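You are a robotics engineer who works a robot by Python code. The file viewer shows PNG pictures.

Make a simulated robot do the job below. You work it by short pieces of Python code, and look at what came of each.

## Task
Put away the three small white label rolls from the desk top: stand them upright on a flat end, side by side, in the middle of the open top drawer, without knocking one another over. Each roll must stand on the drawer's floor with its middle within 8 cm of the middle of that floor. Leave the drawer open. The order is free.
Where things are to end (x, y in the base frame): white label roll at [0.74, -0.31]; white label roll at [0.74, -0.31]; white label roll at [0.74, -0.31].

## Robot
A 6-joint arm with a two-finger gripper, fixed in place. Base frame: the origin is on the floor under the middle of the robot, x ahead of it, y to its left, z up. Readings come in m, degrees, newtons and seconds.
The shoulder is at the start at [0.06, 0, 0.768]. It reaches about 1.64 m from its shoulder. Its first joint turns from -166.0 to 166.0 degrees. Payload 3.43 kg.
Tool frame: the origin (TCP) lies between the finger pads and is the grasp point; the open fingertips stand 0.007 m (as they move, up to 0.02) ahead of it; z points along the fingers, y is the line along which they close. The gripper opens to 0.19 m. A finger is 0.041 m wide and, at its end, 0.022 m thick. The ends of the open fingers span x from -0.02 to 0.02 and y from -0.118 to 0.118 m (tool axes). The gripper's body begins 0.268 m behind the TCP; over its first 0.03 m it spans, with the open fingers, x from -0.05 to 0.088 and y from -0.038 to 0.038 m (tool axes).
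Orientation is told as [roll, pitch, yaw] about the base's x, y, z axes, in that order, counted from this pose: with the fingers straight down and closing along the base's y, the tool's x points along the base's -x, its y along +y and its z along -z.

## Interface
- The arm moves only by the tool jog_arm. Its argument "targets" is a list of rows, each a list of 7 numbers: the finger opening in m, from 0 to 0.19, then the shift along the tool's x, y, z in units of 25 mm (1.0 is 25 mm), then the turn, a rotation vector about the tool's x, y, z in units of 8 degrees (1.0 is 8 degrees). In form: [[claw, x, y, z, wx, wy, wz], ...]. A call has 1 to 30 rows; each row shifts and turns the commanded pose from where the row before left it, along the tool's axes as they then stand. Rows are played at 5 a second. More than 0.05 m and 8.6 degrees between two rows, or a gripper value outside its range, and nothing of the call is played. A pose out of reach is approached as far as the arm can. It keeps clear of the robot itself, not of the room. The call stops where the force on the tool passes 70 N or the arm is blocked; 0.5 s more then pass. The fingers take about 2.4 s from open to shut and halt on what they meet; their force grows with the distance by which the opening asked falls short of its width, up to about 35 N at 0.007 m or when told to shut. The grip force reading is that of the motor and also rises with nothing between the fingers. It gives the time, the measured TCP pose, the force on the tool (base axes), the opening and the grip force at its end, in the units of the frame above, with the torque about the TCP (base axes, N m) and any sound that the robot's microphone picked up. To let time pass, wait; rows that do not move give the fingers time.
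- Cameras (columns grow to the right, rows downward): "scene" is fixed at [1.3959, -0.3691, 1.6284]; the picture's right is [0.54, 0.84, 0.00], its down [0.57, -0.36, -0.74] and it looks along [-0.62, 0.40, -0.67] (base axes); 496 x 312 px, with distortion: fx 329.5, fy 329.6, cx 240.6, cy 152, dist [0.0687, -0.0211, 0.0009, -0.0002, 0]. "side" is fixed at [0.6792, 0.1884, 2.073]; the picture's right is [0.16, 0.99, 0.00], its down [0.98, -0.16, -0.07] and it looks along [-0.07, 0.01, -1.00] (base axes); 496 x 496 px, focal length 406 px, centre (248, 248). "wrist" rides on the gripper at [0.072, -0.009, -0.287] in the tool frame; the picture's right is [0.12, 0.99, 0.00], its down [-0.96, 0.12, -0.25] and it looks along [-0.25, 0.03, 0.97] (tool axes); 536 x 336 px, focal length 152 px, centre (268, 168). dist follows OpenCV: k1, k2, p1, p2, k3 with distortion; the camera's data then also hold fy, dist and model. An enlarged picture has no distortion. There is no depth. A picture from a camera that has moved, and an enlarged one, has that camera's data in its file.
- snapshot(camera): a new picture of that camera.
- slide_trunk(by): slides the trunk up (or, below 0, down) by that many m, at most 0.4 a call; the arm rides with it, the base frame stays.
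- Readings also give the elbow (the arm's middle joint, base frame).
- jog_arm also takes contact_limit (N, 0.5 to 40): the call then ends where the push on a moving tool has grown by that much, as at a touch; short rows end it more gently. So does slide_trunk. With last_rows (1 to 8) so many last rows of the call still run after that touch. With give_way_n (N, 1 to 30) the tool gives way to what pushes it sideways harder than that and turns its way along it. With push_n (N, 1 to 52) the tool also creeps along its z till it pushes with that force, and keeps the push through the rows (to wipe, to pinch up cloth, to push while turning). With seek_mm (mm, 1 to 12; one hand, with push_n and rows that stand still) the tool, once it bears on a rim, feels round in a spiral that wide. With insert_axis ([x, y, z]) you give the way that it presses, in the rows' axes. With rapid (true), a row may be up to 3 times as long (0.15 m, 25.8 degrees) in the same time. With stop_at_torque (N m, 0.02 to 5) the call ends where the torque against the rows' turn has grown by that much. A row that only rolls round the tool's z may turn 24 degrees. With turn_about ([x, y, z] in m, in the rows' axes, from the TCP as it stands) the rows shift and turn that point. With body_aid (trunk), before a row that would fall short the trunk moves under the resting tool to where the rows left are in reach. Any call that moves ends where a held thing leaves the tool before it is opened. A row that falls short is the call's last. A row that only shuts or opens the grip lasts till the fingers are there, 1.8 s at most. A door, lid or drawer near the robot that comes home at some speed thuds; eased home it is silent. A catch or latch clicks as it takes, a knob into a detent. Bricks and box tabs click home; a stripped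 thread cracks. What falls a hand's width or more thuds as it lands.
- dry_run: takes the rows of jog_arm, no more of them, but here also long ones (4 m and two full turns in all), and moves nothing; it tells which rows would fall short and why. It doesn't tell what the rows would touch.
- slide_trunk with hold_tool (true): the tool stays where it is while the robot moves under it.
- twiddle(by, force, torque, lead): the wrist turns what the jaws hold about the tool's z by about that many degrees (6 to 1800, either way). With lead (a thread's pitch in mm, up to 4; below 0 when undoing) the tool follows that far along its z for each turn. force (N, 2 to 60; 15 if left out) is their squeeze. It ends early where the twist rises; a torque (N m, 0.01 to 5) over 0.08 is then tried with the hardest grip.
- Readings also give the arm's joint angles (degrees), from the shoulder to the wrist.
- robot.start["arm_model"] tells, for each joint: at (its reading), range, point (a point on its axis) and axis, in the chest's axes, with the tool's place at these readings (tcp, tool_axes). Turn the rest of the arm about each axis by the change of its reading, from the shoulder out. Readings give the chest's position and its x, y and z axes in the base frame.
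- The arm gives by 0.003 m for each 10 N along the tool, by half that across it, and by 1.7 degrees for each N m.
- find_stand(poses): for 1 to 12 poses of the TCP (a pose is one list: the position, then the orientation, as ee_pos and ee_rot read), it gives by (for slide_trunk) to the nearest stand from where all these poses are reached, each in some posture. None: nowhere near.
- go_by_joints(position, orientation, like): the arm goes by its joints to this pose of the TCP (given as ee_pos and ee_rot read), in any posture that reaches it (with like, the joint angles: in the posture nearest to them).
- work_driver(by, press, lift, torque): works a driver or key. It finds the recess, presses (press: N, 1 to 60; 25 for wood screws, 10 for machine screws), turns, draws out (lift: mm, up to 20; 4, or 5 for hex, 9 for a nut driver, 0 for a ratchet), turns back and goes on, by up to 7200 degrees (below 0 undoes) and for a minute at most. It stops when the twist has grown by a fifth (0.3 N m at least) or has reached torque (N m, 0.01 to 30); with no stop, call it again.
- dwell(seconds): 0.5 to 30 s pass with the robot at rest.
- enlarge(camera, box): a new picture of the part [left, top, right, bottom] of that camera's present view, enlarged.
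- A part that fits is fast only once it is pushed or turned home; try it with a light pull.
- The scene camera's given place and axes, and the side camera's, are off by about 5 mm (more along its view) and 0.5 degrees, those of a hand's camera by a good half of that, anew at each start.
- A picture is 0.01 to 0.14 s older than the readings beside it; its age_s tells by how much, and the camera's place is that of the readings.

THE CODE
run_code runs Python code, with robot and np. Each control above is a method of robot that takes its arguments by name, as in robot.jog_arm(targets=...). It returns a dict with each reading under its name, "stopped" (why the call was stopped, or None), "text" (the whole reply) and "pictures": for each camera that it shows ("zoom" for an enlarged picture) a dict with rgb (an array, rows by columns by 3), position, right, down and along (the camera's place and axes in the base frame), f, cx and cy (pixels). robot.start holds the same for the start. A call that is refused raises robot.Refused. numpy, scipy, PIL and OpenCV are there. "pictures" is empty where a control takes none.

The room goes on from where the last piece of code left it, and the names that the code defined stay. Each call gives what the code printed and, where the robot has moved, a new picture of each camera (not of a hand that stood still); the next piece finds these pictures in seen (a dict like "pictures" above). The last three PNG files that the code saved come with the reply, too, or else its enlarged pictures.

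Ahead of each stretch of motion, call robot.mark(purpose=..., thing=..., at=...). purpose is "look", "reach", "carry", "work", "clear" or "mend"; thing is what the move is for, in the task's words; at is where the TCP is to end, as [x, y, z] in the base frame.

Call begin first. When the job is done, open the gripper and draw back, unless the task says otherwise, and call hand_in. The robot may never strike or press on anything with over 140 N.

Request:
begin()

```text
The code runs in /workdir/runs/start0.
time_s: 0.0
ee_pos: [0.3164, 0.7551, 1.0236]
ee_rot: [-0.1, 0.0, 0.0]
wrist_force: [-0.7, -0.3, -0.6]
ft_torque: [-0.02, 0.02, -0.03]
gripper_width: 0.1901
grasp_force: 0.1
joint angles: [-71.1, 19.6, 0.0, 73.5, 0.0, 86.9, 71.1]
elbow: [0.1521, 0.2687, 1.4194]
trunk travel left (down, up): [-0.143, 0.097]
chest position: [-0.0005, 0.0004, 0.7689]
chest axes: [[1.0, 0.0, 0.0], [0.0, 1.0, -0.0003], [0.0, 0.0003, 1.0]]
at 0 s; pictures: scene, wrist, side
```

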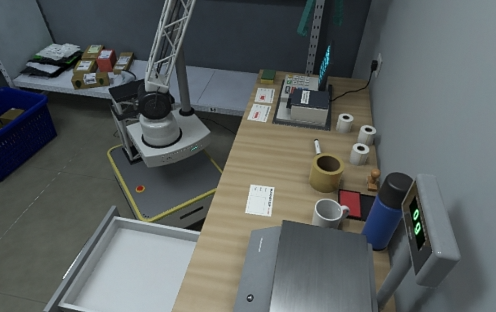

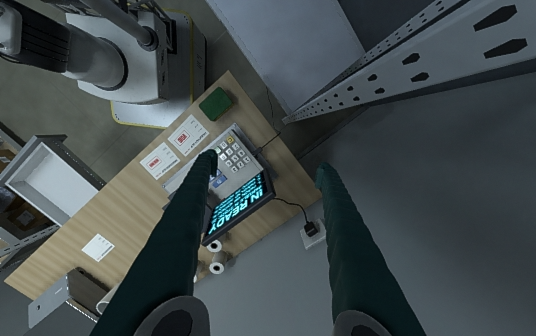

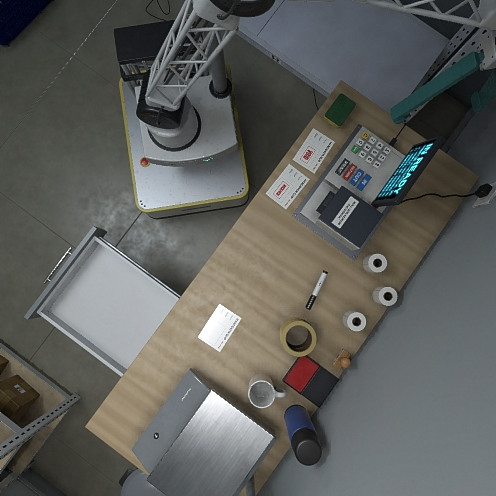

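```python
import json
print(robot.start.keys())
print(robot.start['text'])
print(robot.start['arm_model'])
for k,v in robot.start['pictures'].items():
    print(k,{a:b for a,b in v.items() if a!='rgb'})
r=robot.enlarge(camera='side',box=[320,240,420,340])
zs=r['pictures']['zoom'];print({a:b for a,b in zs.items() if a!='rgb'},zs['rgb'].shape)
r=robot.enlarge(camera='scene',box=[315,100,405,180])
zc=r['pictures']['zoom'];print({a:b for a,b in zc.items() if a!='rgb'},zc['rgb'].shape)
```

```text
dict_keys(['stopped', 'text', 'time_s', 'ee_pos', 'ee_rot', 'wrist_force', 'ft_torque', 'gripper_width', 'grasp_force', 'joint angles', 'elbow', 'trunk travel left (down, up)', 'chest position', 'chest axes', 'pictures', 'arm_model'])
time_s: 0.0
ee_pos: [0.3164, 0.7551, 1.0236]
ee_rot: [-0.1, 0.0, 0.0]
wrist_force: [-0.7, -0.3, -0.6]
ft_torque: [-0.02, 0.02, -0.03]
gripper_width: 0.1901
grasp_force: 0.1
joint angles: [-71.1, 19.6, 0.0, 73.5, 0.0, 86.9, 71.1]
elbow: [0.1521, 0.2687, 1.4194]
trunk travel left (down, up): [-0.143, 0.097]
chest position: [-0.0005, 0.0004, 0.7689]
chest axes: [[1.0, 0.0, 0.0], [0.0, 1.0, -0.0003], [0.0, 0.0003, 1.0]]
{'at': [-71.14, 19.6, 0.0, 73.5, 0.0, 86.9, 71.13], 'range': [[-164.0, 164.0], [-84.0, 118.0], [0.0, 0.0], [2.0, 147.0], [-164.0, 164.0], [-115.0, 115.0], [-172.0, 172.0]], 'point': [[0.06, -0.0002, -0.2143], [0.06, -0.0003, 0.0001], [0.083, 0.0671, 0.2001], [0.1512, 0.2665, 0.6508], [0.2049, 0.4239, 0.6896], [0.3174, 0.7532, 0.6708], [0.3174, 0.7532, 0.6008]], 'axis': [[0.0, 0.0003, -1.0], [-0.9463, 0.3232, 0.0001], [0.0, 0.0, 0.0], [-0.9463, 0.3232, 0.0001], [0.3228, 0.945, -0.0537], [-0.9463, 0.3232, 0.0], [0.0001, 0.0004, -1.0]], 'slides': [False, False, False, False, False, False, False], 'tcp': [0.3174, 0.7533, 0.2558], 'tool_axes':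 [[-1.0, -0.0003, -0.0001], [-0.0003, 1.0, 0.0004], [0.0001, 0.0004, -1.0]]}
scene {'position': array([ 1.3959, -0.3691,  1.6284]), 'right': array([0.5389, 0.8424, 0.    ]), 'down': array([ 0.5659, -0.3621, -0.7407]), 'along': array([-0.6239,  0.3992, -0.6719]), 'f': 329.5, 'cx': 240.6, 'cy': 152.0, 'fy': 329.6, 'dist': array([ 0.0687, -0.0211,  0.0009, -0.0002,  0.    ]), 'model': 'radial', 'age_s': 0.063}
wrist {'position': array([0.2452, 0.7453, 1.3118]), 'right': array([-1.201e-01,  9.927e-01, -7.000e-04]), 'down': array([0.9617, 0.1164, 0.2479]), 'along': array([ 0.2462,  0.0291, -0.9688]), 'f': 152.5, 'cx': 268.0, 'cy': 168.0, 'age_s': 0.033}
side {'position': array([0.6792, 0.1884, 2.073 ]), 'right': array([0.1576, 0.9875, 0.    ]), 'down': array([ 0.9849, -0.1572, -0.0726]), 'along': array([-0.0717,  0.0114, -0.9974]), 'f': 405.5, 'cx': 248.0, 'cy': 248.0, 'age_s': 0.104}
{'position': array([0.6792, 0.1884, 2.073 ]), 'right': array([0.1576, 0.9875, 0.    ]), 'down': array([ 0.9849, -0.1572, -0.0726]), 'along': array([-0.0717,  0.0114, -0.9974]), 'f': 2011.2, 'cx': -357.1, 'cy': 39.7, 'age_s': 0.104} (496, 496, 3)
{'position': array([ 1.3959, -0.3691,  1.6284]), 'right': array([0.5389, 0.8424, 0.    ]), 'down': array([ 0.5659, -0.3621, -0.7407]), 'along': array([-0.6239,  0.3992, -0.6719]), 'f': 1288.9, 'cx': -213.8, 'cy': 202.5, 'age_s': 0.063} (312, 496, 3)
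at 0 s; pictures: 002_zoom.png, 003_zoom.png
```

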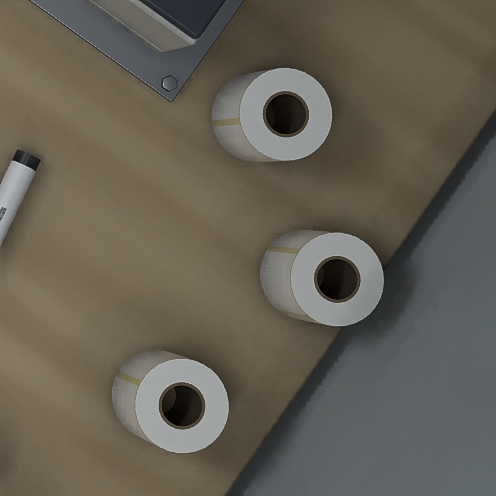

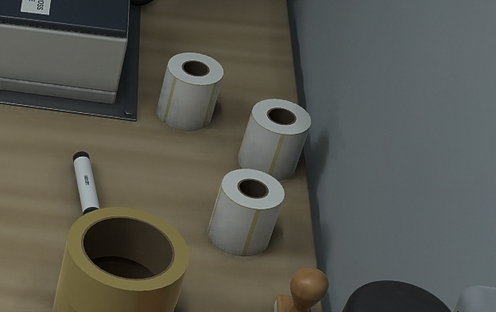

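```python
import cv2
from PIL import Image
def ray(c,u,v):
    f=c['f'];fy=c.get('fy',f)
    if 'dist' in c:
        K=np.array([[f,0,c['cx']],[0,fy,c['cy']],[0,0,1.]])
        x,y=cv2.undistortPoints(np.array([[[u,v]]],float),K,np.array(c['dist']))[0,0]
    else:
        x=(u-c['cx'])/f;y=(v-c['cy'])/fy
    d=x*c['right']+y*c['down']+c['along']
    return np.array(c['position']),d/np.linalg.norm(d)
def tri(*rs):
    A=np.zeros((3,3));b=np.zeros(3)
    for p,d in rs:
        M=np.eye(3)-np.outer(d,d);A+=M;b+=M@p
    X=np.linalg.solve(A,b)
    return X,[np.linalg.norm(np.cross(X-p,d)) for p,d in rs]
def atz(c,u,v,z):
    p,d=ray(c,u,v);return p+d*(z-p[2])/d[2]
def proj(c,X):
    X=np.atleast_2d(X)-c['position']
    x=X@c['right']/(X@c['along']);y=X@c['down']/(X@c['along'])
    if 'dist' in c:
        k1,k2,p1,p2,k3=c['dist'];r2=x*x+y*y;s=1+k1*r2+k2*r2*r2+k3*r2**3
        x,y=x*s+2*p1*x*y+p2*(r2+2*x*x),y*s+p1*(r2+2*y*y)+2*p2*x*y
    return np.stack([c['cx']+c['f']*x,c['cy']+c.get('fy',c['f'])*y],1)
np.set_printoptions(precision=4,suppress=True)
for a,b in [((286,114),(196,68)),((337.5,279),(282,116)),((182,405.5),(253,188))]:
    print(tri(ray(zs,*a),ray(zc,*b)))
zs2=robot.enlarge(camera='side',box=[15,215,195,395])['pictures']['zoom']
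zc2=robot.enlarge(camera='scene',box=[35,192,225,312])['pictures']['zoom']
zs3=robot.enlarge(camera='side',box=[250,60,496,400])['pictures']['zoom']
```

```text
(array([0.6982, 0.5919, 0.8176]), [np.float64(0.00011572818942187695), np.float64(0.00011572818942168903)])
(array([0.8038, 0.6047, 0.8179]), [np.float64(6.382312392345821e-05), np.float64(6.382312392339978e-05)])
(array([0.8649, 0.4956, 0.8185]), [np.float64(0.00010440909963902351), np.float64(0.00010440909963920511)])
at 0 s; pictures: 004_zoom.png, 005_zoom.png, 006_zoom.png
```

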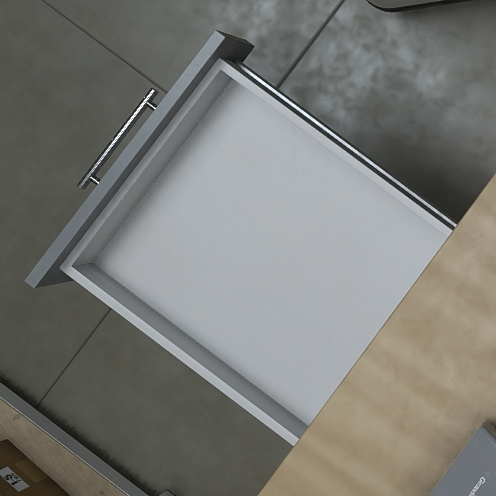

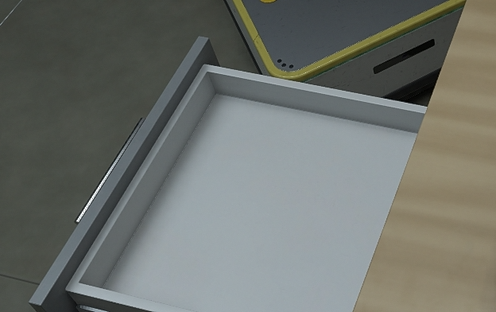

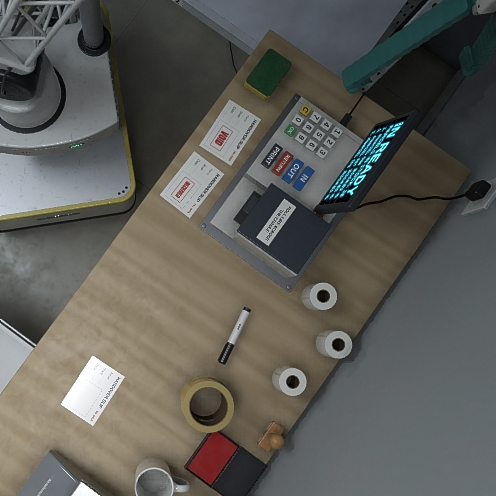

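```python
zs4=robot.enlarge(camera='side',box=[70,218,130,278])['pictures']['zoom']
zc4=robot.enlarge(camera='scene',box=[90,198,160,242])['pictures']['zoom']
zs5=robot.enlarge(camera='side',box=[18,280,78,340])['pictures']['zoom']
```

```text
at 0 s; pictures: 007_zoom.png, 008_zoom.png, 009_zoom.png
```

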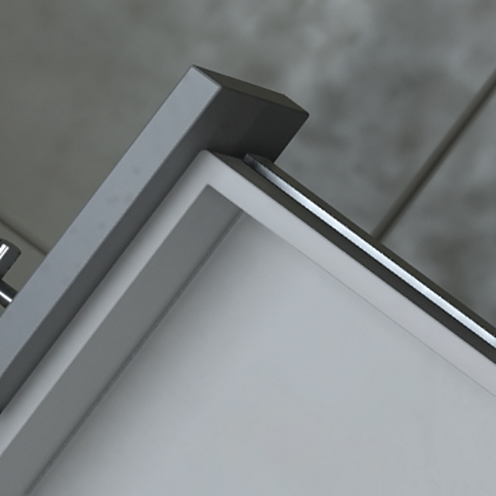

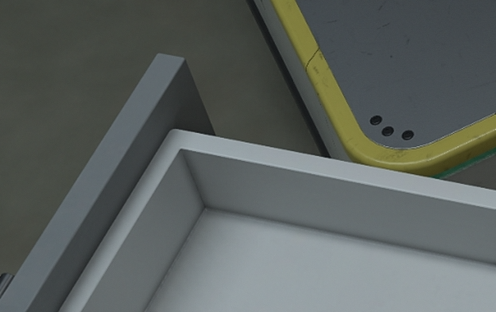

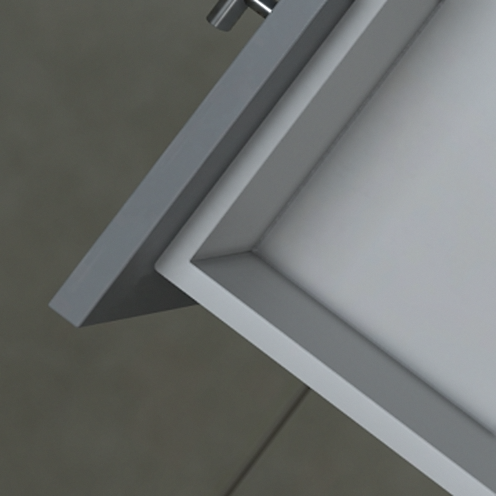

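```python
print('rim inner',tri(ray(zs4,208,184),ray(zc4,181,149)))
print('floor',tri(ray(zs4,245,212),ray(zc4,205,207)))
print('front top',tri(ray(zs4,194,65),ray(zc4,158,53)),tri(ray(zs4,221,87),ray(zc4,185,57)))
print('rim inner 2',tri(ray(zs5,191,261),ray(zc2,79,283)))
print('front top 2',tri(ray(zs5,49,305),ray(zc2,29,302)))
zs6=robot.enlarge(camera='side',box=[180,290,260,370])['pictures']['zoom']
zc6=robot.enlarge(camera='scene',box=[220,175,300,225])['pictures']['zoom']
```

```text
rim inner (array([ 0.4506, -0.3581,  0.5422]), [np.float64(0.003644601535779524), np.float64(0.0036446015357793782)])
floor (array([ 0.4599, -0.3584,  0.4979]), [np.float64(0.0037792874788528004), np.float64(0.003779287478853)])
front top (array([ 0.3996, -0.3486,  0.5679]), [np.float64(0.0030699166371089596), np.float64(0.0030699166371089665)]) (array([ 0.412 , -0.3368,  0.5695]), [np.float64(0.0035289132756989483), np.float64(0.0035289132756989214)])
rim inner 2 (array([ 0.6842, -0.5921,  0.5423]), [np.float64(0.003944479157537026), np.float64(0.0039444791575367925)])
front top 2 (array([ 0.6934, -0.6424,  0.5697]), [np.float64(0.004210975580009105), np.float64(0.0042109755800089615)])
at 0 s; pictures: 010_zoom.png, 011_zoom.png
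```

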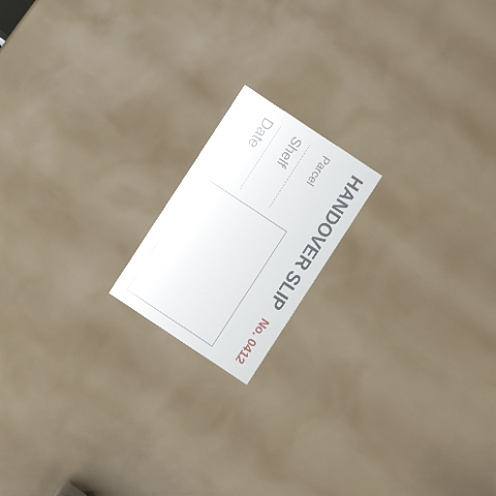

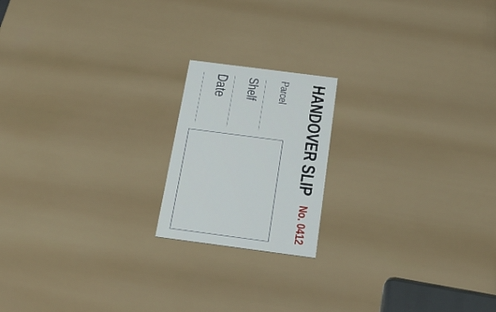

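```python
for a,b in [((245,85),(190,60)),((382,176),(338,78)),((247,384),(316,257)),((109,293),(155,236))]:
    print(tri(ray(zs6,*a),ray(zc6,*b)))
up=np.array([0,0,1.])
print(tri(ray(zc4,205,207),(atz(zc4,181,149,0.542),up)))
print(tri(ray(zs5,253,251),(atz(zs5,191,261,0.542),up)))
zw1=robot.enlarge(camera='wrist',box=[130,60,310,200])['pictures']['zoom']
zw2=robot.enlarge(camera='wrist',box=[0,120,140,300])['pictures']['zoom']
zw3=robot.enlarge(camera='wrist',box=[175,220,265,300])['pictures']['zoom']
```

```text
(array([0.7487, 0.0855, 0.7564]), [np.float64(0.0013805700418794875), np.float64(0.0013805700418794487)])
(array([0.806 , 0.1483, 0.7571]), [np.float64(0.0011557665683590871), np.float64(0.0011557665683592513)])
(array([0.8998, 0.0632, 0.7578]), [np.float64(0.001281251450175464), np.float64(0.0012812514501753633)])
(array([ 0.8429, -0.    ,  0.7575]), [np.float64(0.0013653685706487735), np.float64(0.0013653685706487906)])
(array([ 0.4531, -0.3551,  0.4864]), [np.float64(3.003207860631477e-05), np.float64(3.0032078606227135e-05)])
(array([ 0.6827, -0.5964,  0.4848]), [np.float64(4.710970251876054e-05), np.float64(4.710970251880329e-05)])
at 0 s; pictures: 012_zoom.png, 013_zoom.png, 014_zoom.png
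```

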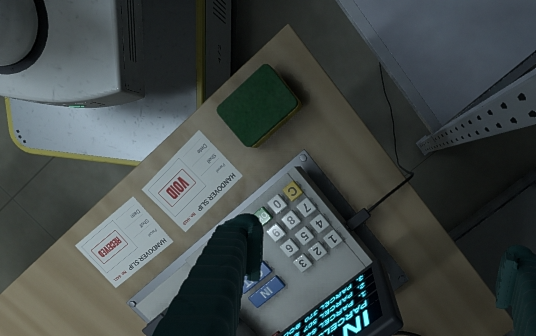

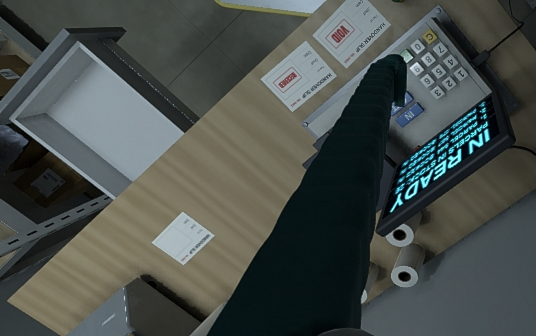

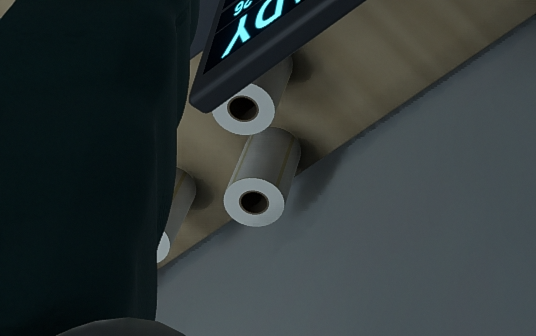

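```python
S=robot.start['pictures']
print('roll by wrist',tri(ray(zs,286,114),ray(zc,196,68),ray(zw3,243,108)),tri(ray(zs,337.5,279),ray(zc,282,116),ray(zw3,254,202.5)))
e1=atz(zs2,496,173,0.757);e2=atz(zs2,258,496,0.757)
print('desk front edge',e1,e2)
U=(e2-e1);U/=np.linalg.norm(U);V=np.cross(up,U);print(U,V,np.degrees(np.arctan2(V[1],V[0])))
T=np.array([0.74,-0.31,0])
def uv(X): X=np.array(X,float); return np.array([(X-T)@U,(X-T)@V,X[2]])
print('edge',uv(e1),uv(e2))
print('drawer corners',uv([0.452,-0.357,0.542]),uv([0.683,-0.594,0.542]))
print('back edge',uv(atz(zs,496,110,0.757)),uv(atz(zs,224,496,0.757)))
rolls=np.array([[0.6982, 0.5919, 0.8176],[0.8038, 0.6047, 0.8179],[0.8649, 0.4956, 0.8185]])
for r_ in rolls: print('roll',uv(r_))
print('diam',np.linalg.norm(atz(zs,286,68,0.818)-atz(zs,286,160.5,0.818)),np.linalg.norm(atz(zs,337,232.5,0.818)-atz(zs,337,326,0.818)),np.linalg.norm(atz(zs,182,358.5,0.818)-atz(zs,182,453,0.818)))
zc7=robot.enlarge(camera='scene',box=[260,0,420,140])['pictures']['zoom']
zs7=robot.enlarge(camera='side',box=[340,60,496,260])['pictures']['zoom']
zc8=robot.enlarge(camera='scene',box=[290,140,490,300])['pictures']['zoom']
```

```text
roll by wrist (array([0.6991, 0.5913, 0.8192]), [np.float64(0.0009517050841360586), np.float64(0.0008058620803790356), np.float64(0.0012383136059594365)]) (array([0.8045, 0.6047, 0.8192]), [np.float64(0.0008696192011913587), np.float64(0.0011170976946071126), np.float64(0.0018237681730023567)])
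desk front edge [0.6531 0.0188 0.757 ] [ 0.9764 -0.3065  0.757 ]
[ 0.705  -0.7092  0.    ] [ 0.7092  0.705  -0.    ] 44.8273007164249
edge [-0.2945  0.1702  0.757 ] [0.1642 0.1702 0.757 ]
drawer corners [-0.1697 -0.2374  0.542 ] [ 0.1612 -0.2406  0.542 ]
back edge [-0.7654  0.73    0.757 ] [-0.4561  0.7287  0.757 ]
roll [-0.6691  0.6062  0.8176]
roll [-0.6038  0.6901  0.8179]
roll [-0.4833  0.6565  0.8185]
diam 0.05772826993768909 0.05766603579175251 0.05775009244610779
at 0 s; pictures: 015_zoom.png, 016_zoom.png, 017_zoom.png
```

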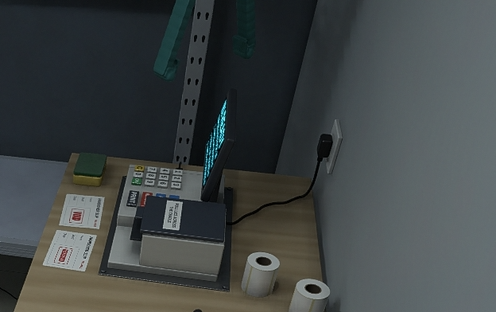

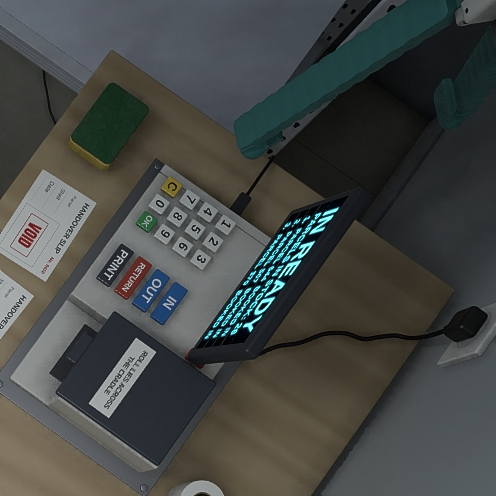

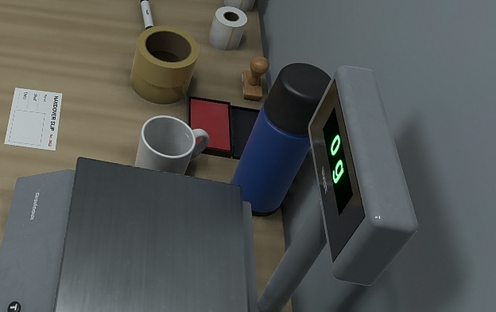

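```python
def show(n,*rs):
    X,e=tri(*rs);print(n,X,'uv',uv(X),np.round(e,4))
show('monitor top far',ray(zs7,360,189),ray(zc7,234,90),ray(zw2,494,93))
show('monitor top near',ray(zs7,254,358),ray(zc7,229,139),ray(zw2,514,139))
show('printer top corner',ray(zs7,153,452),ray(zc7,225,241))
show('printer top corner b',ray(zs7,215,381),ray(zc7,225,205))
show('outlet plug',ray(zs7,466,325),ray(zc7,325,145),ray(S['wrist'],311,229))
show('outlet corner',ray(zs7,441,366),ray(zc7,329,174))
show('desk corner',ray(zs7,110,50),ray(zc7,72,153),ray(zw1,288,24))
print('plate corner',uv(atz(zs,172,101,0.76)))
show('bottle top',ray(S['side'],308,452),ray(zc8,305,81))
show('tape',ray(S['side'],298.5,337.5),ray(zc8,168,46))
show('stamp',ray(S['side'],344,362),ray(zc8,259,66))
zw4=robot.enlarge(camera='wrist',box=[160,120,380,258])['pictures']['zoom']
zs9=robot.enlarge(camera='side',box=[366,0,496,130])['pictures']['zoom']
zc9=robot.enlarge(camera='scene',box=[285,0,365,50])['pictures']['zoom']
```

```text
monitor top far [0.365  0.7719 0.9714] uv [-1.0317  0.4967  0.9714] [0.0146 0.0218 0.0359]
monitor top near [0.4708 0.7337 0.8738] uv [-0.93    0.5449  0.8738] [0.0871 0.0476 0.0658]
printer top corner [0.6316 0.5418 0.8408] uv [-0.6806  0.5237  0.8408] [0.0083 0.0083]
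printer top corner b [0.5531 0.625  0.8487] uv [-0.7949  0.5266  0.8487] [0.0013 0.0013]
outlet plug [0.5365 0.9185 0.8867] uv [-1.0147  0.7217  0.8867] [0.0007 0.0012 0.0006]
outlet corner [0.5759 0.904  0.8421] uv [-0.9767  0.7394  0.8421] [0.002 0.002]
desk corner [0.078  0.5979 0.7559] uv [-1.1106  0.1706  0.7559] [0.0024 0.0035 0.0023]
plate corner [-0.6447  0.5547  0.76  ]
bottle top [1.1339 0.2674 1.0188] uv [-0.1319  0.6864  1.0188] [0.0014 0.0014]
tape [0.8799 0.31   0.8505] uv [-0.3411  0.5363  0.8505] [0.0018 0.0018]
stamp [0.9795 0.4374 0.817 ] uv [-0.3612  0.6967  0.817 ] [0.0013 0.0013]
at 0 s; pictures: 018_zoom.png, 019_zoom.png, 020_zoom.png
```

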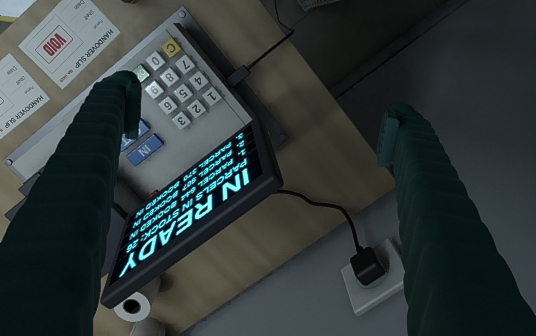

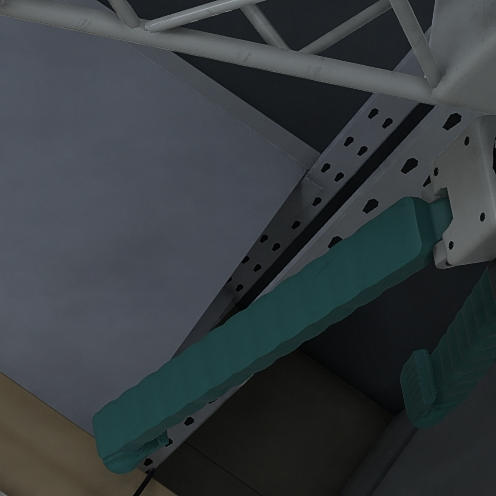

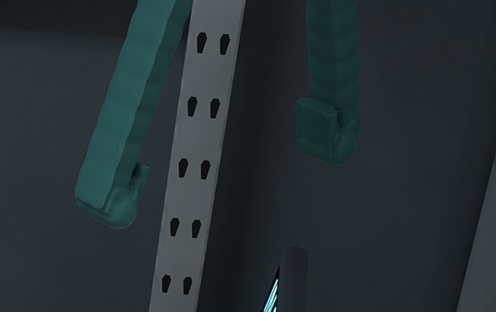

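```python
show('monitor top far',ray(zs7,360,189),ray(zc7,234,90),ray(zw2,514,139))
show('monitor top near',ray(zs7,254,358),ray(zc7,229,139),ray(zw2,378,234))
from scipy.spatial.transform import Rotation as Rot, Slerp
from scipy.interpolate import BSpline
R0=np.diag([-1.,1,-1])
def Rof(rpy): return Rot.from_euler('xyz',rpy,degrees=True).as_matrix()@R0
def xyz(u,v,z): return np.array([*(T+u*U+v*V)[:2],z])
state=robot.start
def curve(ctrl,n=600):
    ctrl=np.array(ctrl,float);k=min(3,len(ctrl)-1)
    t=np.r_[[0]*k,np.linspace(0,1,len(ctrl)-k+1),[1]*k]
    return BSpline(t,ctrl,k)(np.linspace(0,1,n))
def profile(n,a=0.25):
    t=(np.arange(2000)+.5)/2000
    v=np.minimum(1,np.minimum(t,1-t)/a);v=np.sin(v*np.pi/2)
    s=np.r_[0,np.cumsum(v)];s/=s[-1]
    return np.interp(np.linspace(0,1,n+1),np.linspace(0,1,2001),s)
def plan(ctrl,rpy0,rpy1,g0,g1,step=0.04,rot=(0,1),grip=(0,1),nmin=3):
    C=curve(ctrl);L=np.r_[0,np.cumsum(np.linalg.norm(np.diff(C,axis=0),axis=1))]
    rpy0=np.array(rpy0,float);rpy1=np.array(rpy1,float)
    for n in range(nmin,80):
        s=profile(n)
        P=np.stack([np.interp(s*L[-1],L,C[:,i]) for i in range(3)],1)
        w=np.clip((s-rot[0])/(rot[1]-rot[0]),0,1);w=0.6*w+0.4*w*w*(3-2*w)
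        Rs=[Rof(rpy0+(rpy1-rpy0)*x) for x in w]
        G=g0+(g1-g0)*np.clip((s-grip[0])/(grip[1]-grip[0]),0,1)
        rows=[[float(np.clip(G[i+1],0,0.19)),*(Rs[i].T@(P[i+1]-P[i])/0.025),*(Rot.from_matrix(Rs[i].T@Rs[i+1]).as_rotvec(degrees=True)/8)] for i in range(n)]
        a=np.array(rows)
        if np.linalg.norm(a[:,1:4],axis=1).max()*0.025<=step and np.linalg.norm(a[:,4:],axis=1).max()*8<=8.2: break
    return a.tolist(),P,Rs
PICK=[0,-12,45];PUT=[0,-12,-45]
zt=Rof(PICK)[:,2]
g1=rolls[0]-[0,0,0.024]
pre1=g1-0.085*zt
p0=np.array(state['ee_pos'])
rows,P,Rs=plan([p0,xyz(-0.98,0.45,1.065),xyz(-0.80,0.48,1.085),xyz(-0.669,0.55,1.06),pre1-0.09*zt,pre1],state['ee_rot'],PICK,0.19,0.095,rot=(0.05,0.75),grip=(0,0.6))
print(len(rows));print(np.array([uv(p) for p in P]))
print(robot.dry_run(targets=rows)['text'])
print(robot.find_stand(poses=[[*map(float,r_-[0,0,0.024]),*PICK] for r_ in rolls]+[[*map(float,xyz(u,0,0.52)),*PUT] for u in(-0.065,0,0.065)]+[[*map(float,xyz(-0.3,0.25,0.95)),0,-12,0]])['text'])
```

```text
monitor top far [0.3854 0.777  0.9844] uv [-1.0209  0.5148  0.9844] [0.0061 0.0024 0.0043]
monitor top near [0.5459 0.6162 0.9889] uv [-0.7938  0.5153  0.9889] [0.005  0.0048 0.0005]
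18
[[-1.054   0.4504  1.0236]
 [-1.0482  0.4504  1.0268]
 [-1.0309  0.4508  1.0353]
 [-1.0037  0.4522  1.0465]
 [-0.9693  0.4555  1.0572]
 [-0.932   0.4605  1.0657]
 [-0.8943  0.4672  1.0714]
 [-0.8567  0.4754  1.0746]
 [-0.8193  0.4853  1.0759]
 [-0.7825  0.4973  1.0749]
 [-0.7469  0.5116  1.0704]
 [-0.714   0.5282  1.0593]
 [-0.6882  0.5454  1.0367]
 [-0.6751  0.5588  1.0031]
 [-0.6705  0.5688  0.9662]
 [-0.6693  0.5769  0.9309]
 [-0.6691  0.5831  0.9021]
 [-0.6691  0.5871  0.8833]
 [-0.6691  0.5885  0.8767]]
every row is in reach
by: 0.0
at 0 s; pictures: scene, wrist, side
```

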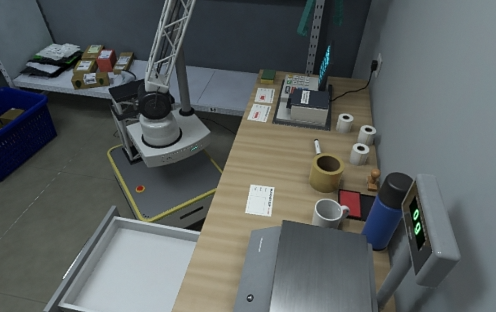

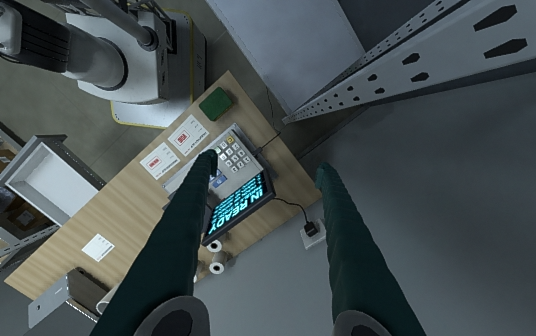

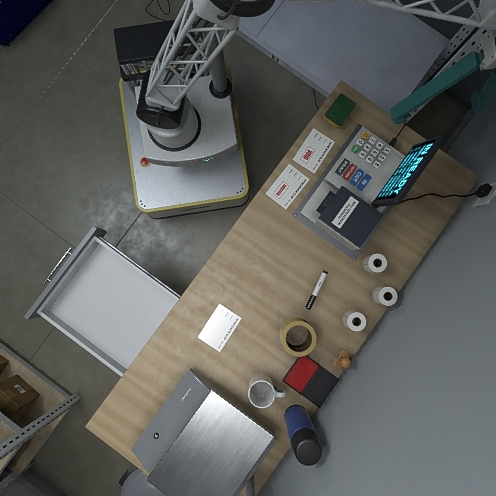

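```python
robot.mark(purpose='reach',thing='white label roll',at=[float(x) for x in g1])
state=robot.jog_arm(targets=rows);print(state['text'])
zw=robot.enlarge(camera='wrist',box=[198,110,358,210])['pictures']['zoom']
zc_=robot.enlarge(camera='scene',box=[290,60,420,170])['pictures']['zoom']
print(proj(zw,rolls))
```

```text
time_s: 4.0
ee_pos: [0.6877, 0.5783, 0.8763]
ee_rot: [-0.1, -12.0, 45.1]
wrist_force: [-0.4, 0.6, 0.0]
ft_torque: [0.0, 0.0, 0.03]
gripper_width: 0.0949
grasp_force: 0.2
joint angles: [-42.5, 18.8, 0.0, 92.3, 0.5, 57.0, -2.9]
elbow: [0.2621, 0.1831, 1.4231]
joints allow a turn about the tool's z of: [170.0, -170.0]
trunk travel left (down, up): [-0.143, 0.097]
chest position: [-0.0004, 0.0003, 0.7689]
chest axes: [[1.0, -0.0001, -0.0001], [0.0001, 1.0, -0.0002], [0.0001, 0.0002, 1.0]]
[[234.5228 177.4538]
 [136.8898 266.0995]
 [-25.9048 209.3596]]
at 4 s; pictures: scene, wrist, side, 025_zoom.png, 026_zoom.png
```

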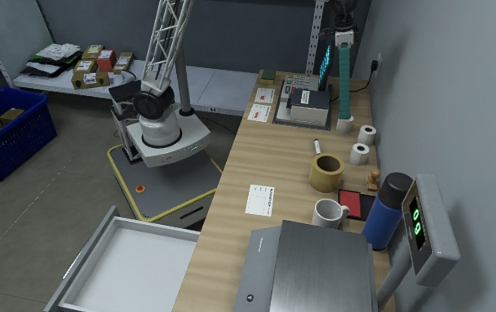

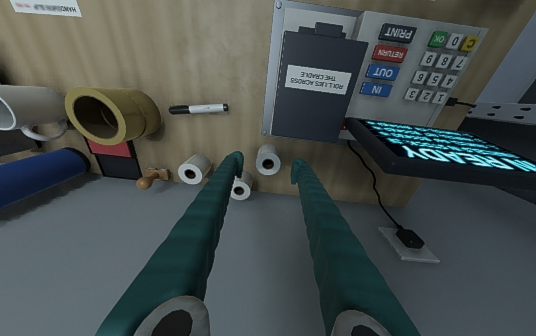

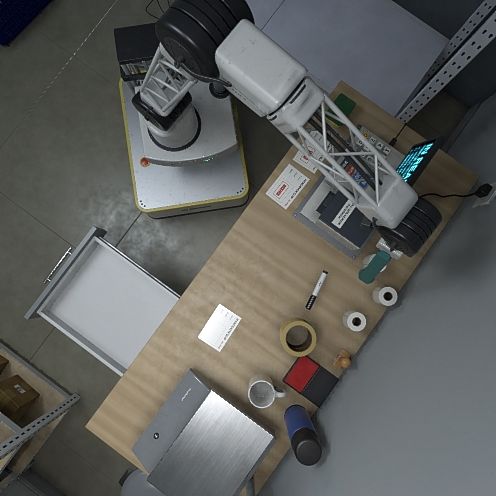

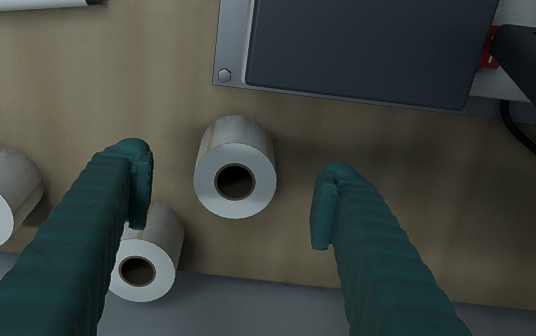

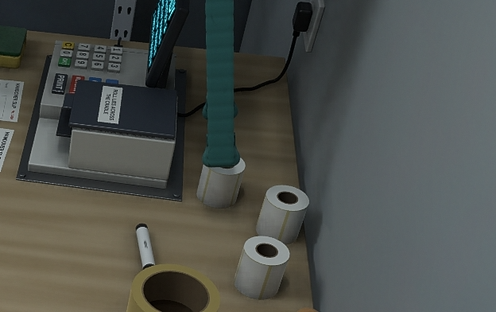

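```python
p=np.array(state['ee_pos']);R=Rof(state['ee_rot'])
print('tcp',proj(zw,p))
for sy in(-1,1):
    print(proj(zw,[p+R@[sx*0.02,sy*0.0475,dz] for sx in(1,-1) for dz in(-0.015,0.015)]))
zwA=robot.enlarge(camera='wrist',box=[170,135,290,210])['pictures']['zoom']
zwB=robot.enlarge(camera='wrist',box=[223,138,313,194])['pictures']['zoom']
print(atz(zw,235,182,0.818),atz(zw,137.5,271,0.818))
print('diam',np.linalg.norm(atz(zw,194,178,0.818)-atz(zw,276.5,183,0.818)))
show('r1',ray(zw,235,182),ray(zw3,243,108))
show('r2',ray(zw,137.5,271),ray(zw3,254,202.5))
show('bolt',ray(zw,224.5,75),ray(zw1,133,304))
show('bolt',ray(zw,224.5,75),ray(zw1,133,304),ray(zs,170,83),ray(zc,128,115))
wA=seen['wrist']
```

```text
tcp [[231.4509 191.8739]]
[[148.4934 152.7664]
 [156.7306 144.4253]
 [142.9286 222.8647]
 [151.4234 208.3224]]
[[321.8432 173.295 ]
 [313.6668 163.0909]
 [310.4675 242.0508]
 [303.5818 225.8776]]
[0.7    0.5947 0.818 ] [0.8065 0.6083 0.818 ]
diam 0.05794514309290252
r1 [0.6983 0.5929 0.8222] uv [-0.6697  0.6069  0.8222] [0.0005 0.0005]
r2 [0.8036 0.6065 0.8221] uv [-0.6052  0.6912  0.8221] [0.0002 0.0002]
bolt [0.5469 0.4829 0.8966] uv [-0.6984  0.422   0.8966] [0.1021 0.1021]
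bolt [0.6251 0.4942 0.7967] uv [-0.6514  0.4854  0.7967] [0.0539 0.1666 0.0543 0.0666]
at 4 s; pictures: 028_zoom.png, 029_zoom.png
```

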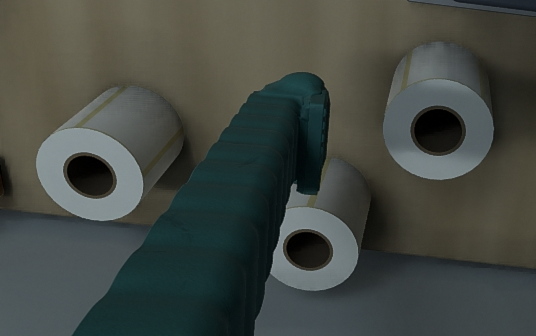

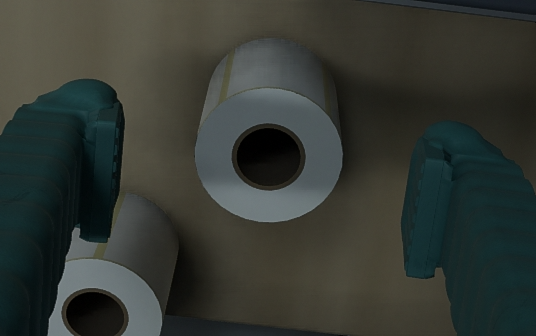

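```python
th=np.linspace(0,2*np.pi,200)
def circ(c,r): return np.array(c)+r*np.stack([np.cos(th),np.sin(th),0*th],1)
c=atz(zwB,268.5,156.5,0.819)
q=proj(zwB,circ(c,0.0288));print(q.min(0),q.max(0))
for h in(0.055,0.06,0.065,0.07):
    print(h,proj(zwB,circ(c-[0,0,h],0.0288))[:,1].min(),proj(zc,circ(rolls[0]-[0,0,h],0.0288))[:,1].max(),proj(zc,circ(rolls[2]-[0,0,h],0.0288))[:,1].max(),proj(zs,circ(rolls[0]-[0,0,h],0.0288))[:,0].min())
print(atz(zwA,90,175,0.819),atz(zwA,438,130.5,0.819),atz(zwA,308,249.5,0.819))
```

```text
[195.4153  87.5207] [341.7725 220.7118]
0.055 43.24528585961275 125.72651548253472 250.85373435252768 214.91163078625675
0.06 39.763759194607275 129.3653496278916 254.5733802060265 212.74272320914622
0.065 36.359713578011224 132.9865441337849 258.2729195062549 210.59020127997633
0.07 33.03059097408163 136.59022695514784 261.9525148427962 208.45388001224546
[0.8685 0.4985 0.819 ] [0.6997 0.5941 0.819 ] [0.806  0.6077 0.819 ]
at 4 s; pictures: none, as the robot has not moved
```

```python
rolls=np.array([[0.6985,0.5925,0.819],[0.8045,0.6058,0.819],[0.8663,0.4965,0.819]])
g1=rolls[0]-[0,0,0.025]
rows,P,Rs=plan([state['ee_pos'],g1],state['ee_rot'],PICK,0.095,0.082,step=0.022)
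rows+=[[0.082,0,0,0,0,0,0],[0.05,0,0,0,0,0,0]]
state=robot.jog_arm(targets=rows);print(state['text'])
zwB=robot.enlarge(camera='wrist',box=[223,138,313,194])['pictures']['zoom']
zc_=robot.enlarge(camera='scene',box=[305,95,395,152])['pictures']['zoom']
```

```text
time_s: 7.0
ee_pos: [0.6978, 0.5956, 0.7934]
ee_rot: [0.1, -11.9, 45.2]
wrist_force: [-0.3, -0.3, 0.8]
mean force: [-0.04, -0.29, 0.54]
ft_torque: [0.0, 0.02, 0.02]
gripper_width: 0.0579
grasp_force: 33.5
joint angles: [-42.7, 22.4, 0.0, 96.4, 0.8, 49.3, -2.9]
elbow: [0.2895, 0.2147, 1.4043]
joints allow a turn about the tool's z of: [170.0, -170.0]
trunk travel left (down, up): [-0.143, 0.097]
chest position: [-0.0005, 0.0003, 0.7689]
chest axes: [[1.0, 0.0, 0.0], [0.0, 1.0, -0.0002], [0.0, 0.0002, 1.0]]
at 7 s; pictures: scene, wrist, side, 031_zoom.png, 032_zoom.png
```

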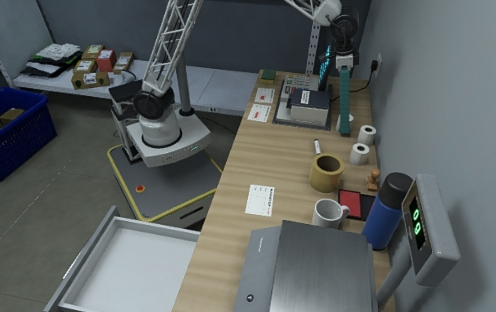

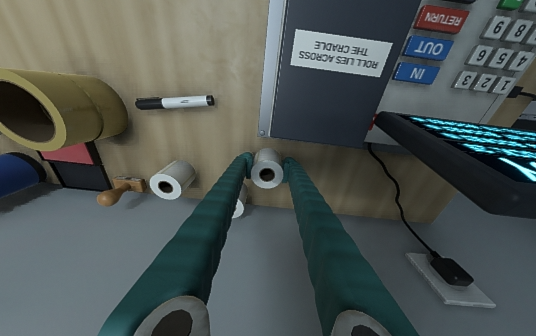

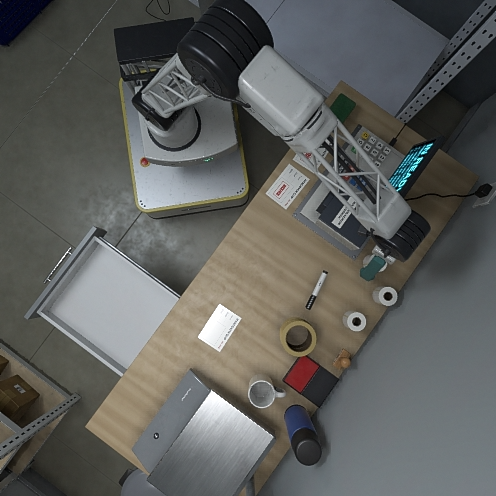

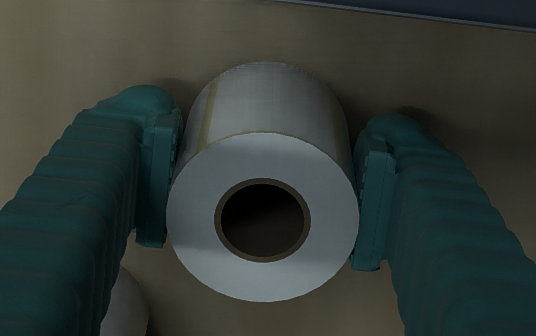

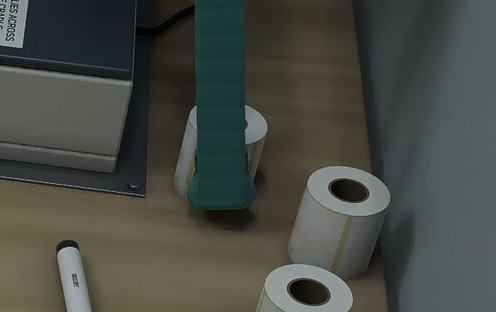

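```python
grip1=dict(state);zG1=zwB
p=np.array(state['ee_pos']);u0,v0,_=uv(p)
ut=0.062
ctrl=[p,p+[0,0,0.07],xyz(u0+0.02,v0-0.03,0.94),xyz(-0.35,0.30,0.95),xyz(ut-0.03,0.01,0.92),xyz(ut,0,0.74),xyz(ut,0,0.57)]
rows,P,Rs=plan(ctrl,state['ee_rot'],PUT,0.05,0.05,step=0.046,rot=(0.1,0.8))
print(len(rows));print(np.array([uv(p) for p in P]))
d=robot.dry_run(targets=rows[:30]);print(d['text'])
```

```text
35
[[-0.672   0.6085  0.7934]
 [-0.672   0.6085  0.7974]
 [-0.6718  0.6082  0.8094]
 [-0.6708  0.6068  0.8288]
 [-0.6671  0.6023  0.8545]
 [-0.6569  0.5907  0.8829]
 [-0.6368  0.5696  0.9062]
 [-0.6097  0.5425  0.9214]
 [-0.5789  0.5128  0.9307]
 [-0.5464  0.4824  0.9367]
 [-0.5134  0.452   0.9405]
 [-0.48    0.4219  0.9428]
 [-0.4464  0.392   0.944 ]
 [-0.4125  0.3624  0.9444]
 [-0.3783  0.3331  0.9442]
 [-0.3439  0.3041  0.9435]
 [-0.3092  0.2754  0.9424]
 [-0.2743  0.2471  0.9407]
 [-0.2392  0.219   0.9382]
 [-0.204   0.1912  0.9347]
 [-0.1686  0.1638  0.9299]
 [-0.1333  0.1367  0.9232]
 [-0.0981  0.1101  0.9141]
 [-0.0635  0.0844  0.9015]
 [-0.03    0.06    0.8839]
 [ 0.0004  0.0385  0.8588]
 [ 0.0248  0.022   0.825 ]
 [ 0.0415  0.0114  0.7848]
 [ 0.0514  0.0054  0.7426]
 [ 0.0569  0.0024  0.7017]
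 [ 0.0598  0.001   0.6644]
 [ 0.0612  0.0003  0.6319]
 [ 0.0618  0.0001  0.6055]
 [ 0.062   0.      0.586 ]
 [ 0.062   0.      0.574 ]
 [ 0.062   0.      0.57  ]]
every row is in reach
at 7 s; pictures: scene, wrist, side
```

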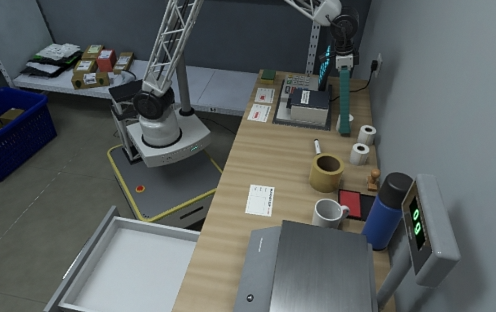

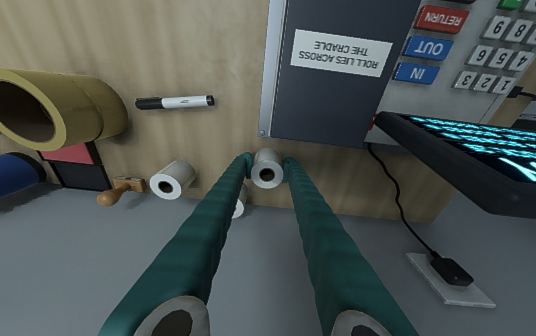

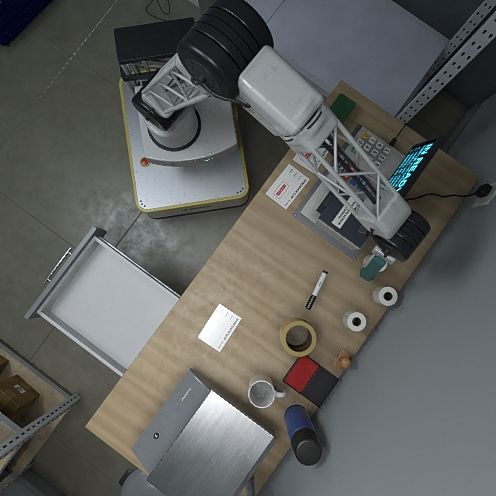

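```python
def profile(n,a=None):
    a=min(0.3,5/n)
    t=(np.arange(2000)+.5)/2000
    v=np.minimum(1,np.minimum(t,1-t)/a);v=np.sin(v*np.pi/2)
    s=np.r_[0,np.cumsum(v)];s/=s[-1]
    return np.interp(np.linspace(0,1,n+1),np.linspace(0,1,2001),s)
ctrl=[p,p+[0,0,0.07],xyz(u0+0.03,v0-0.03,0.925),xyz(-0.35,0.30,0.92),xyz(ut-0.04,0.01,0.88),xyz(ut,0,0.72),xyz(ut,0,0.57)]
rows,P,Rs=plan(ctrl,state['ee_rot'],PUT,0.05,0.05,step=0.0492,rot=(0.1,0.8))
print(len(rows));print(np.array([uv(p) for p in P]))
assert len(rows)<=30
d=robot.dry_run(targets=rows);print(d['text'])
if 'every row' in d['text']:
    robot.mark(purpose='carry',thing='white label roll',at=[float(x) for x in xyz(ut,0,0.522)])
    state=robot.jog_arm(targets=rows);print(state['text'])
    zwB=robot.enlarge(camera='wrist',box=[223,138,313,194])['pictures']['zoom']
    zwD=robot.enlarge(camera='wrist',box=[120,40,400,240])['pictures']['zoom']
    zc_=robot.enlarge(camera='scene',box=[35,192,225,312])['pictures']['zoom']
```

```text
29
[[-0.672   0.6085  0.7934]
 [-0.672   0.6084  0.801 ]
 [-0.6709  0.6073  0.8231]
 [-0.6645  0.6011  0.8564]
 [-0.6439  0.5811  0.8883]
 [-0.6117  0.55    0.9056]
 [-0.5768  0.5165  0.9137]
 [-0.5413  0.4829  0.9177]
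 [-0.5056  0.4493  0.9194]
 [-0.4696  0.4161  0.9198]
 [-0.4333  0.3831  0.9191]
 [-0.3967  0.3504  0.9177]
 [-0.3599  0.3181  0.9157]
 [-0.3227  0.2862  0.9132]
 [-0.2852  0.2547  0.9102]
 [-0.2475  0.2236  0.9065]
 [-0.2096  0.1929  0.9018]
 [-0.1715  0.1626  0.8956]
 [-0.1334  0.1328  0.8875]
 [-0.0954  0.1038  0.8767]
 [-0.0579  0.0759  0.862 ]
 [-0.0218  0.0501  0.8411]
 [ 0.0101  0.0286  0.8109]
 [ 0.0341  0.0139  0.771 ]
 [ 0.049   0.0057  0.7251]
 [ 0.0569  0.0019  0.6777]
 [ 0.0605  0.0005  0.6343]
 [ 0.0617  0.0001  0.5998]
 [ 0.062   0.      0.5776]
 [ 0.062   0.      0.57  ]]
every row is in reach
time_s: 13.2
ee_pos: [0.7789, -0.3555, 0.5661]
ee_rot: [0.2, -12.0, -45.2]
wrist_force: [-0.6, 0.7, -0.9]
ft_torque: [-0.01, 0.01, -0.02]
gripper_width: 0.0579
grasp_force: 34.1
joint angles: [24.2, 29.1, 0.0, 115.6, -9.8, 24.4, 29.6]
elbow: [0.4143, -0.158, 1.3649]
joints allow a turn about the tool's z of: [140.0, -200.0]
trunk travel left (down, up): [-0.143, 0.097]
chest position: [-0.0004, -0.0, 0.7689]
chest axes: [[1.0, 0.0, -0.0002], [0.0, 1.0, 0.0001], [0.0002, -0.0001, 1.0]]
at 13 s; pictures: scene, wrist, side, 038_zoom.png, 039_zoom.png, 040_zoom.png
```

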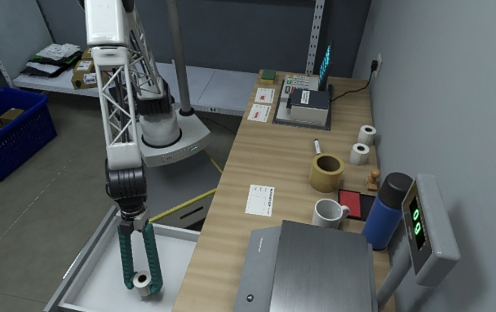

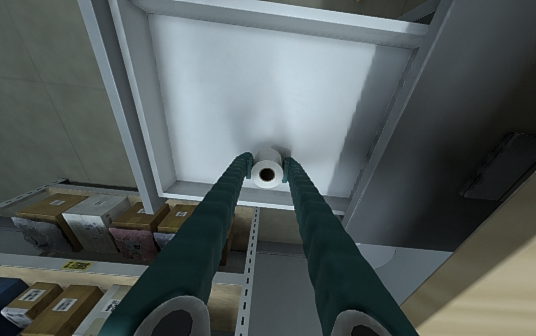

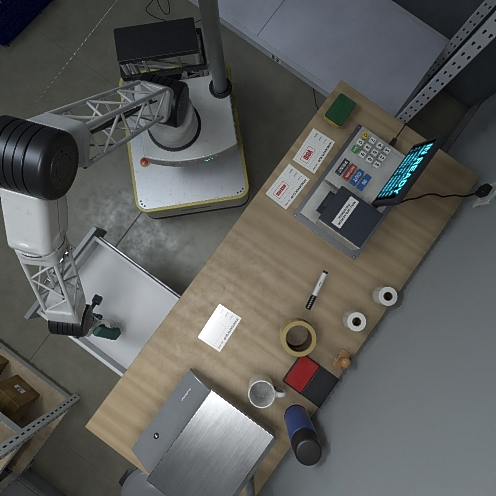

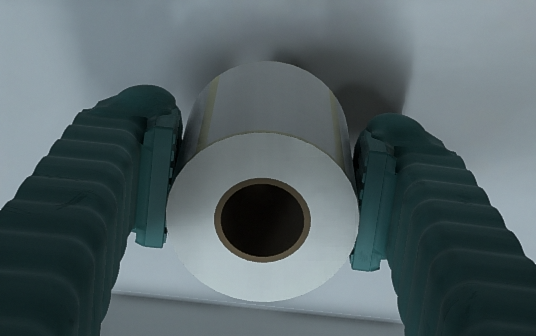

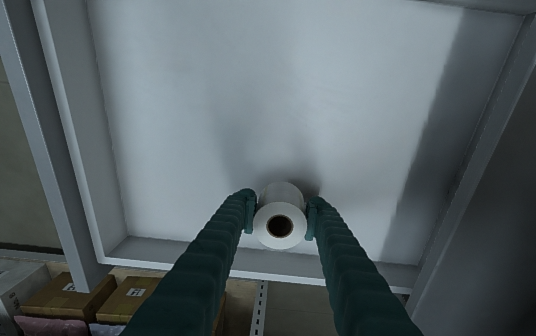

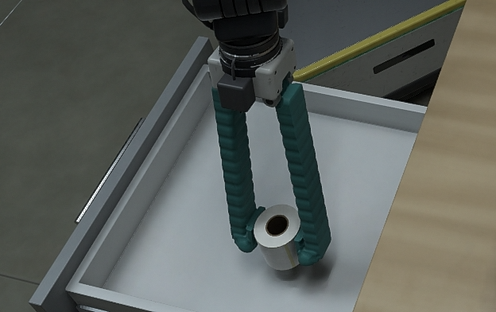

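```python
zA=robot.enlarge(camera='wrist',box=[105,0,195,56])['pictures']['zoom']
zB=robot.enlarge(camera='wrist',box=[370,15,460,71])['pictures']['zoom']
zC=robot.enlarge(camera='wrist',box=[130,155,220,211])['pictures']['zoom']
wD=seen['wrist']
for z in(0.48,0.485,0.49):
    cs=np.array([uv(atz(wD,147,14,z)),uv(atz(wD,415,50,z)),uv(atz(zwD,128,235,z)),uv(atz(zwD,419,265,z))])
    print(cs,cs.mean(0))
show('floor corner',ray(zwD,128,235),ray(zs5,253,251))
show('rim corner',ray(zwD,105,257),ray(zs5,191,261),ray(zc2,79,283))
show('floor corner2',ray(wD,147,14),ray(zc4,205,207))
show('roll top',ray(zwB,262.5,220),ray(zc_,277,224))
print(uv(state['ee_pos']))
```

```text
[[-0.1678 -0.2456  0.48  ]
 [-0.1707  0.2394  0.48  ]
 [ 0.1711 -0.2439  0.48  ]
 [ 0.1672  0.2385  0.48  ]] [-0.0001 -0.0029  0.48  ]
[[-0.1664 -0.2423  0.485 ]
 [-0.1693  0.2358  0.485 ]
 [ 0.1676 -0.2407  0.485 ]
 [ 0.1639  0.2349  0.485 ]] [-0.001  -0.0031  0.485 ]
[[-0.165  -0.239   0.49  ]
 [-0.1679  0.2322  0.49  ]
 [ 0.1642 -0.2374  0.49  ]
 [ 0.1605  0.2314  0.49  ]] [-0.002  -0.0032  0.49  ]
floor corner [ 0.6851 -0.5935  0.4905] uv [ 0.1623 -0.2388  0.4905] [0.0023 0.0023]
rim corner [ 0.6868 -0.5908  0.5484] uv [ 0.1616 -0.2357  0.5484] [0.0023 0.0046 0.0045]
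floor corner2 [ 0.4666 -0.3562  0.5056] uv [-0.16   -0.2264  0.5056] [0.002 0.002]
roll top [ 0.7784 -0.3543  0.5978] uv [ 0.0585 -0.004   0.5978] [0.0013 0.0013]
[ 0.0597 -0.0045  0.5661]
at 13 s; pictures: 042_zoom.png, 043_zoom.png, 044_zoom.png
```

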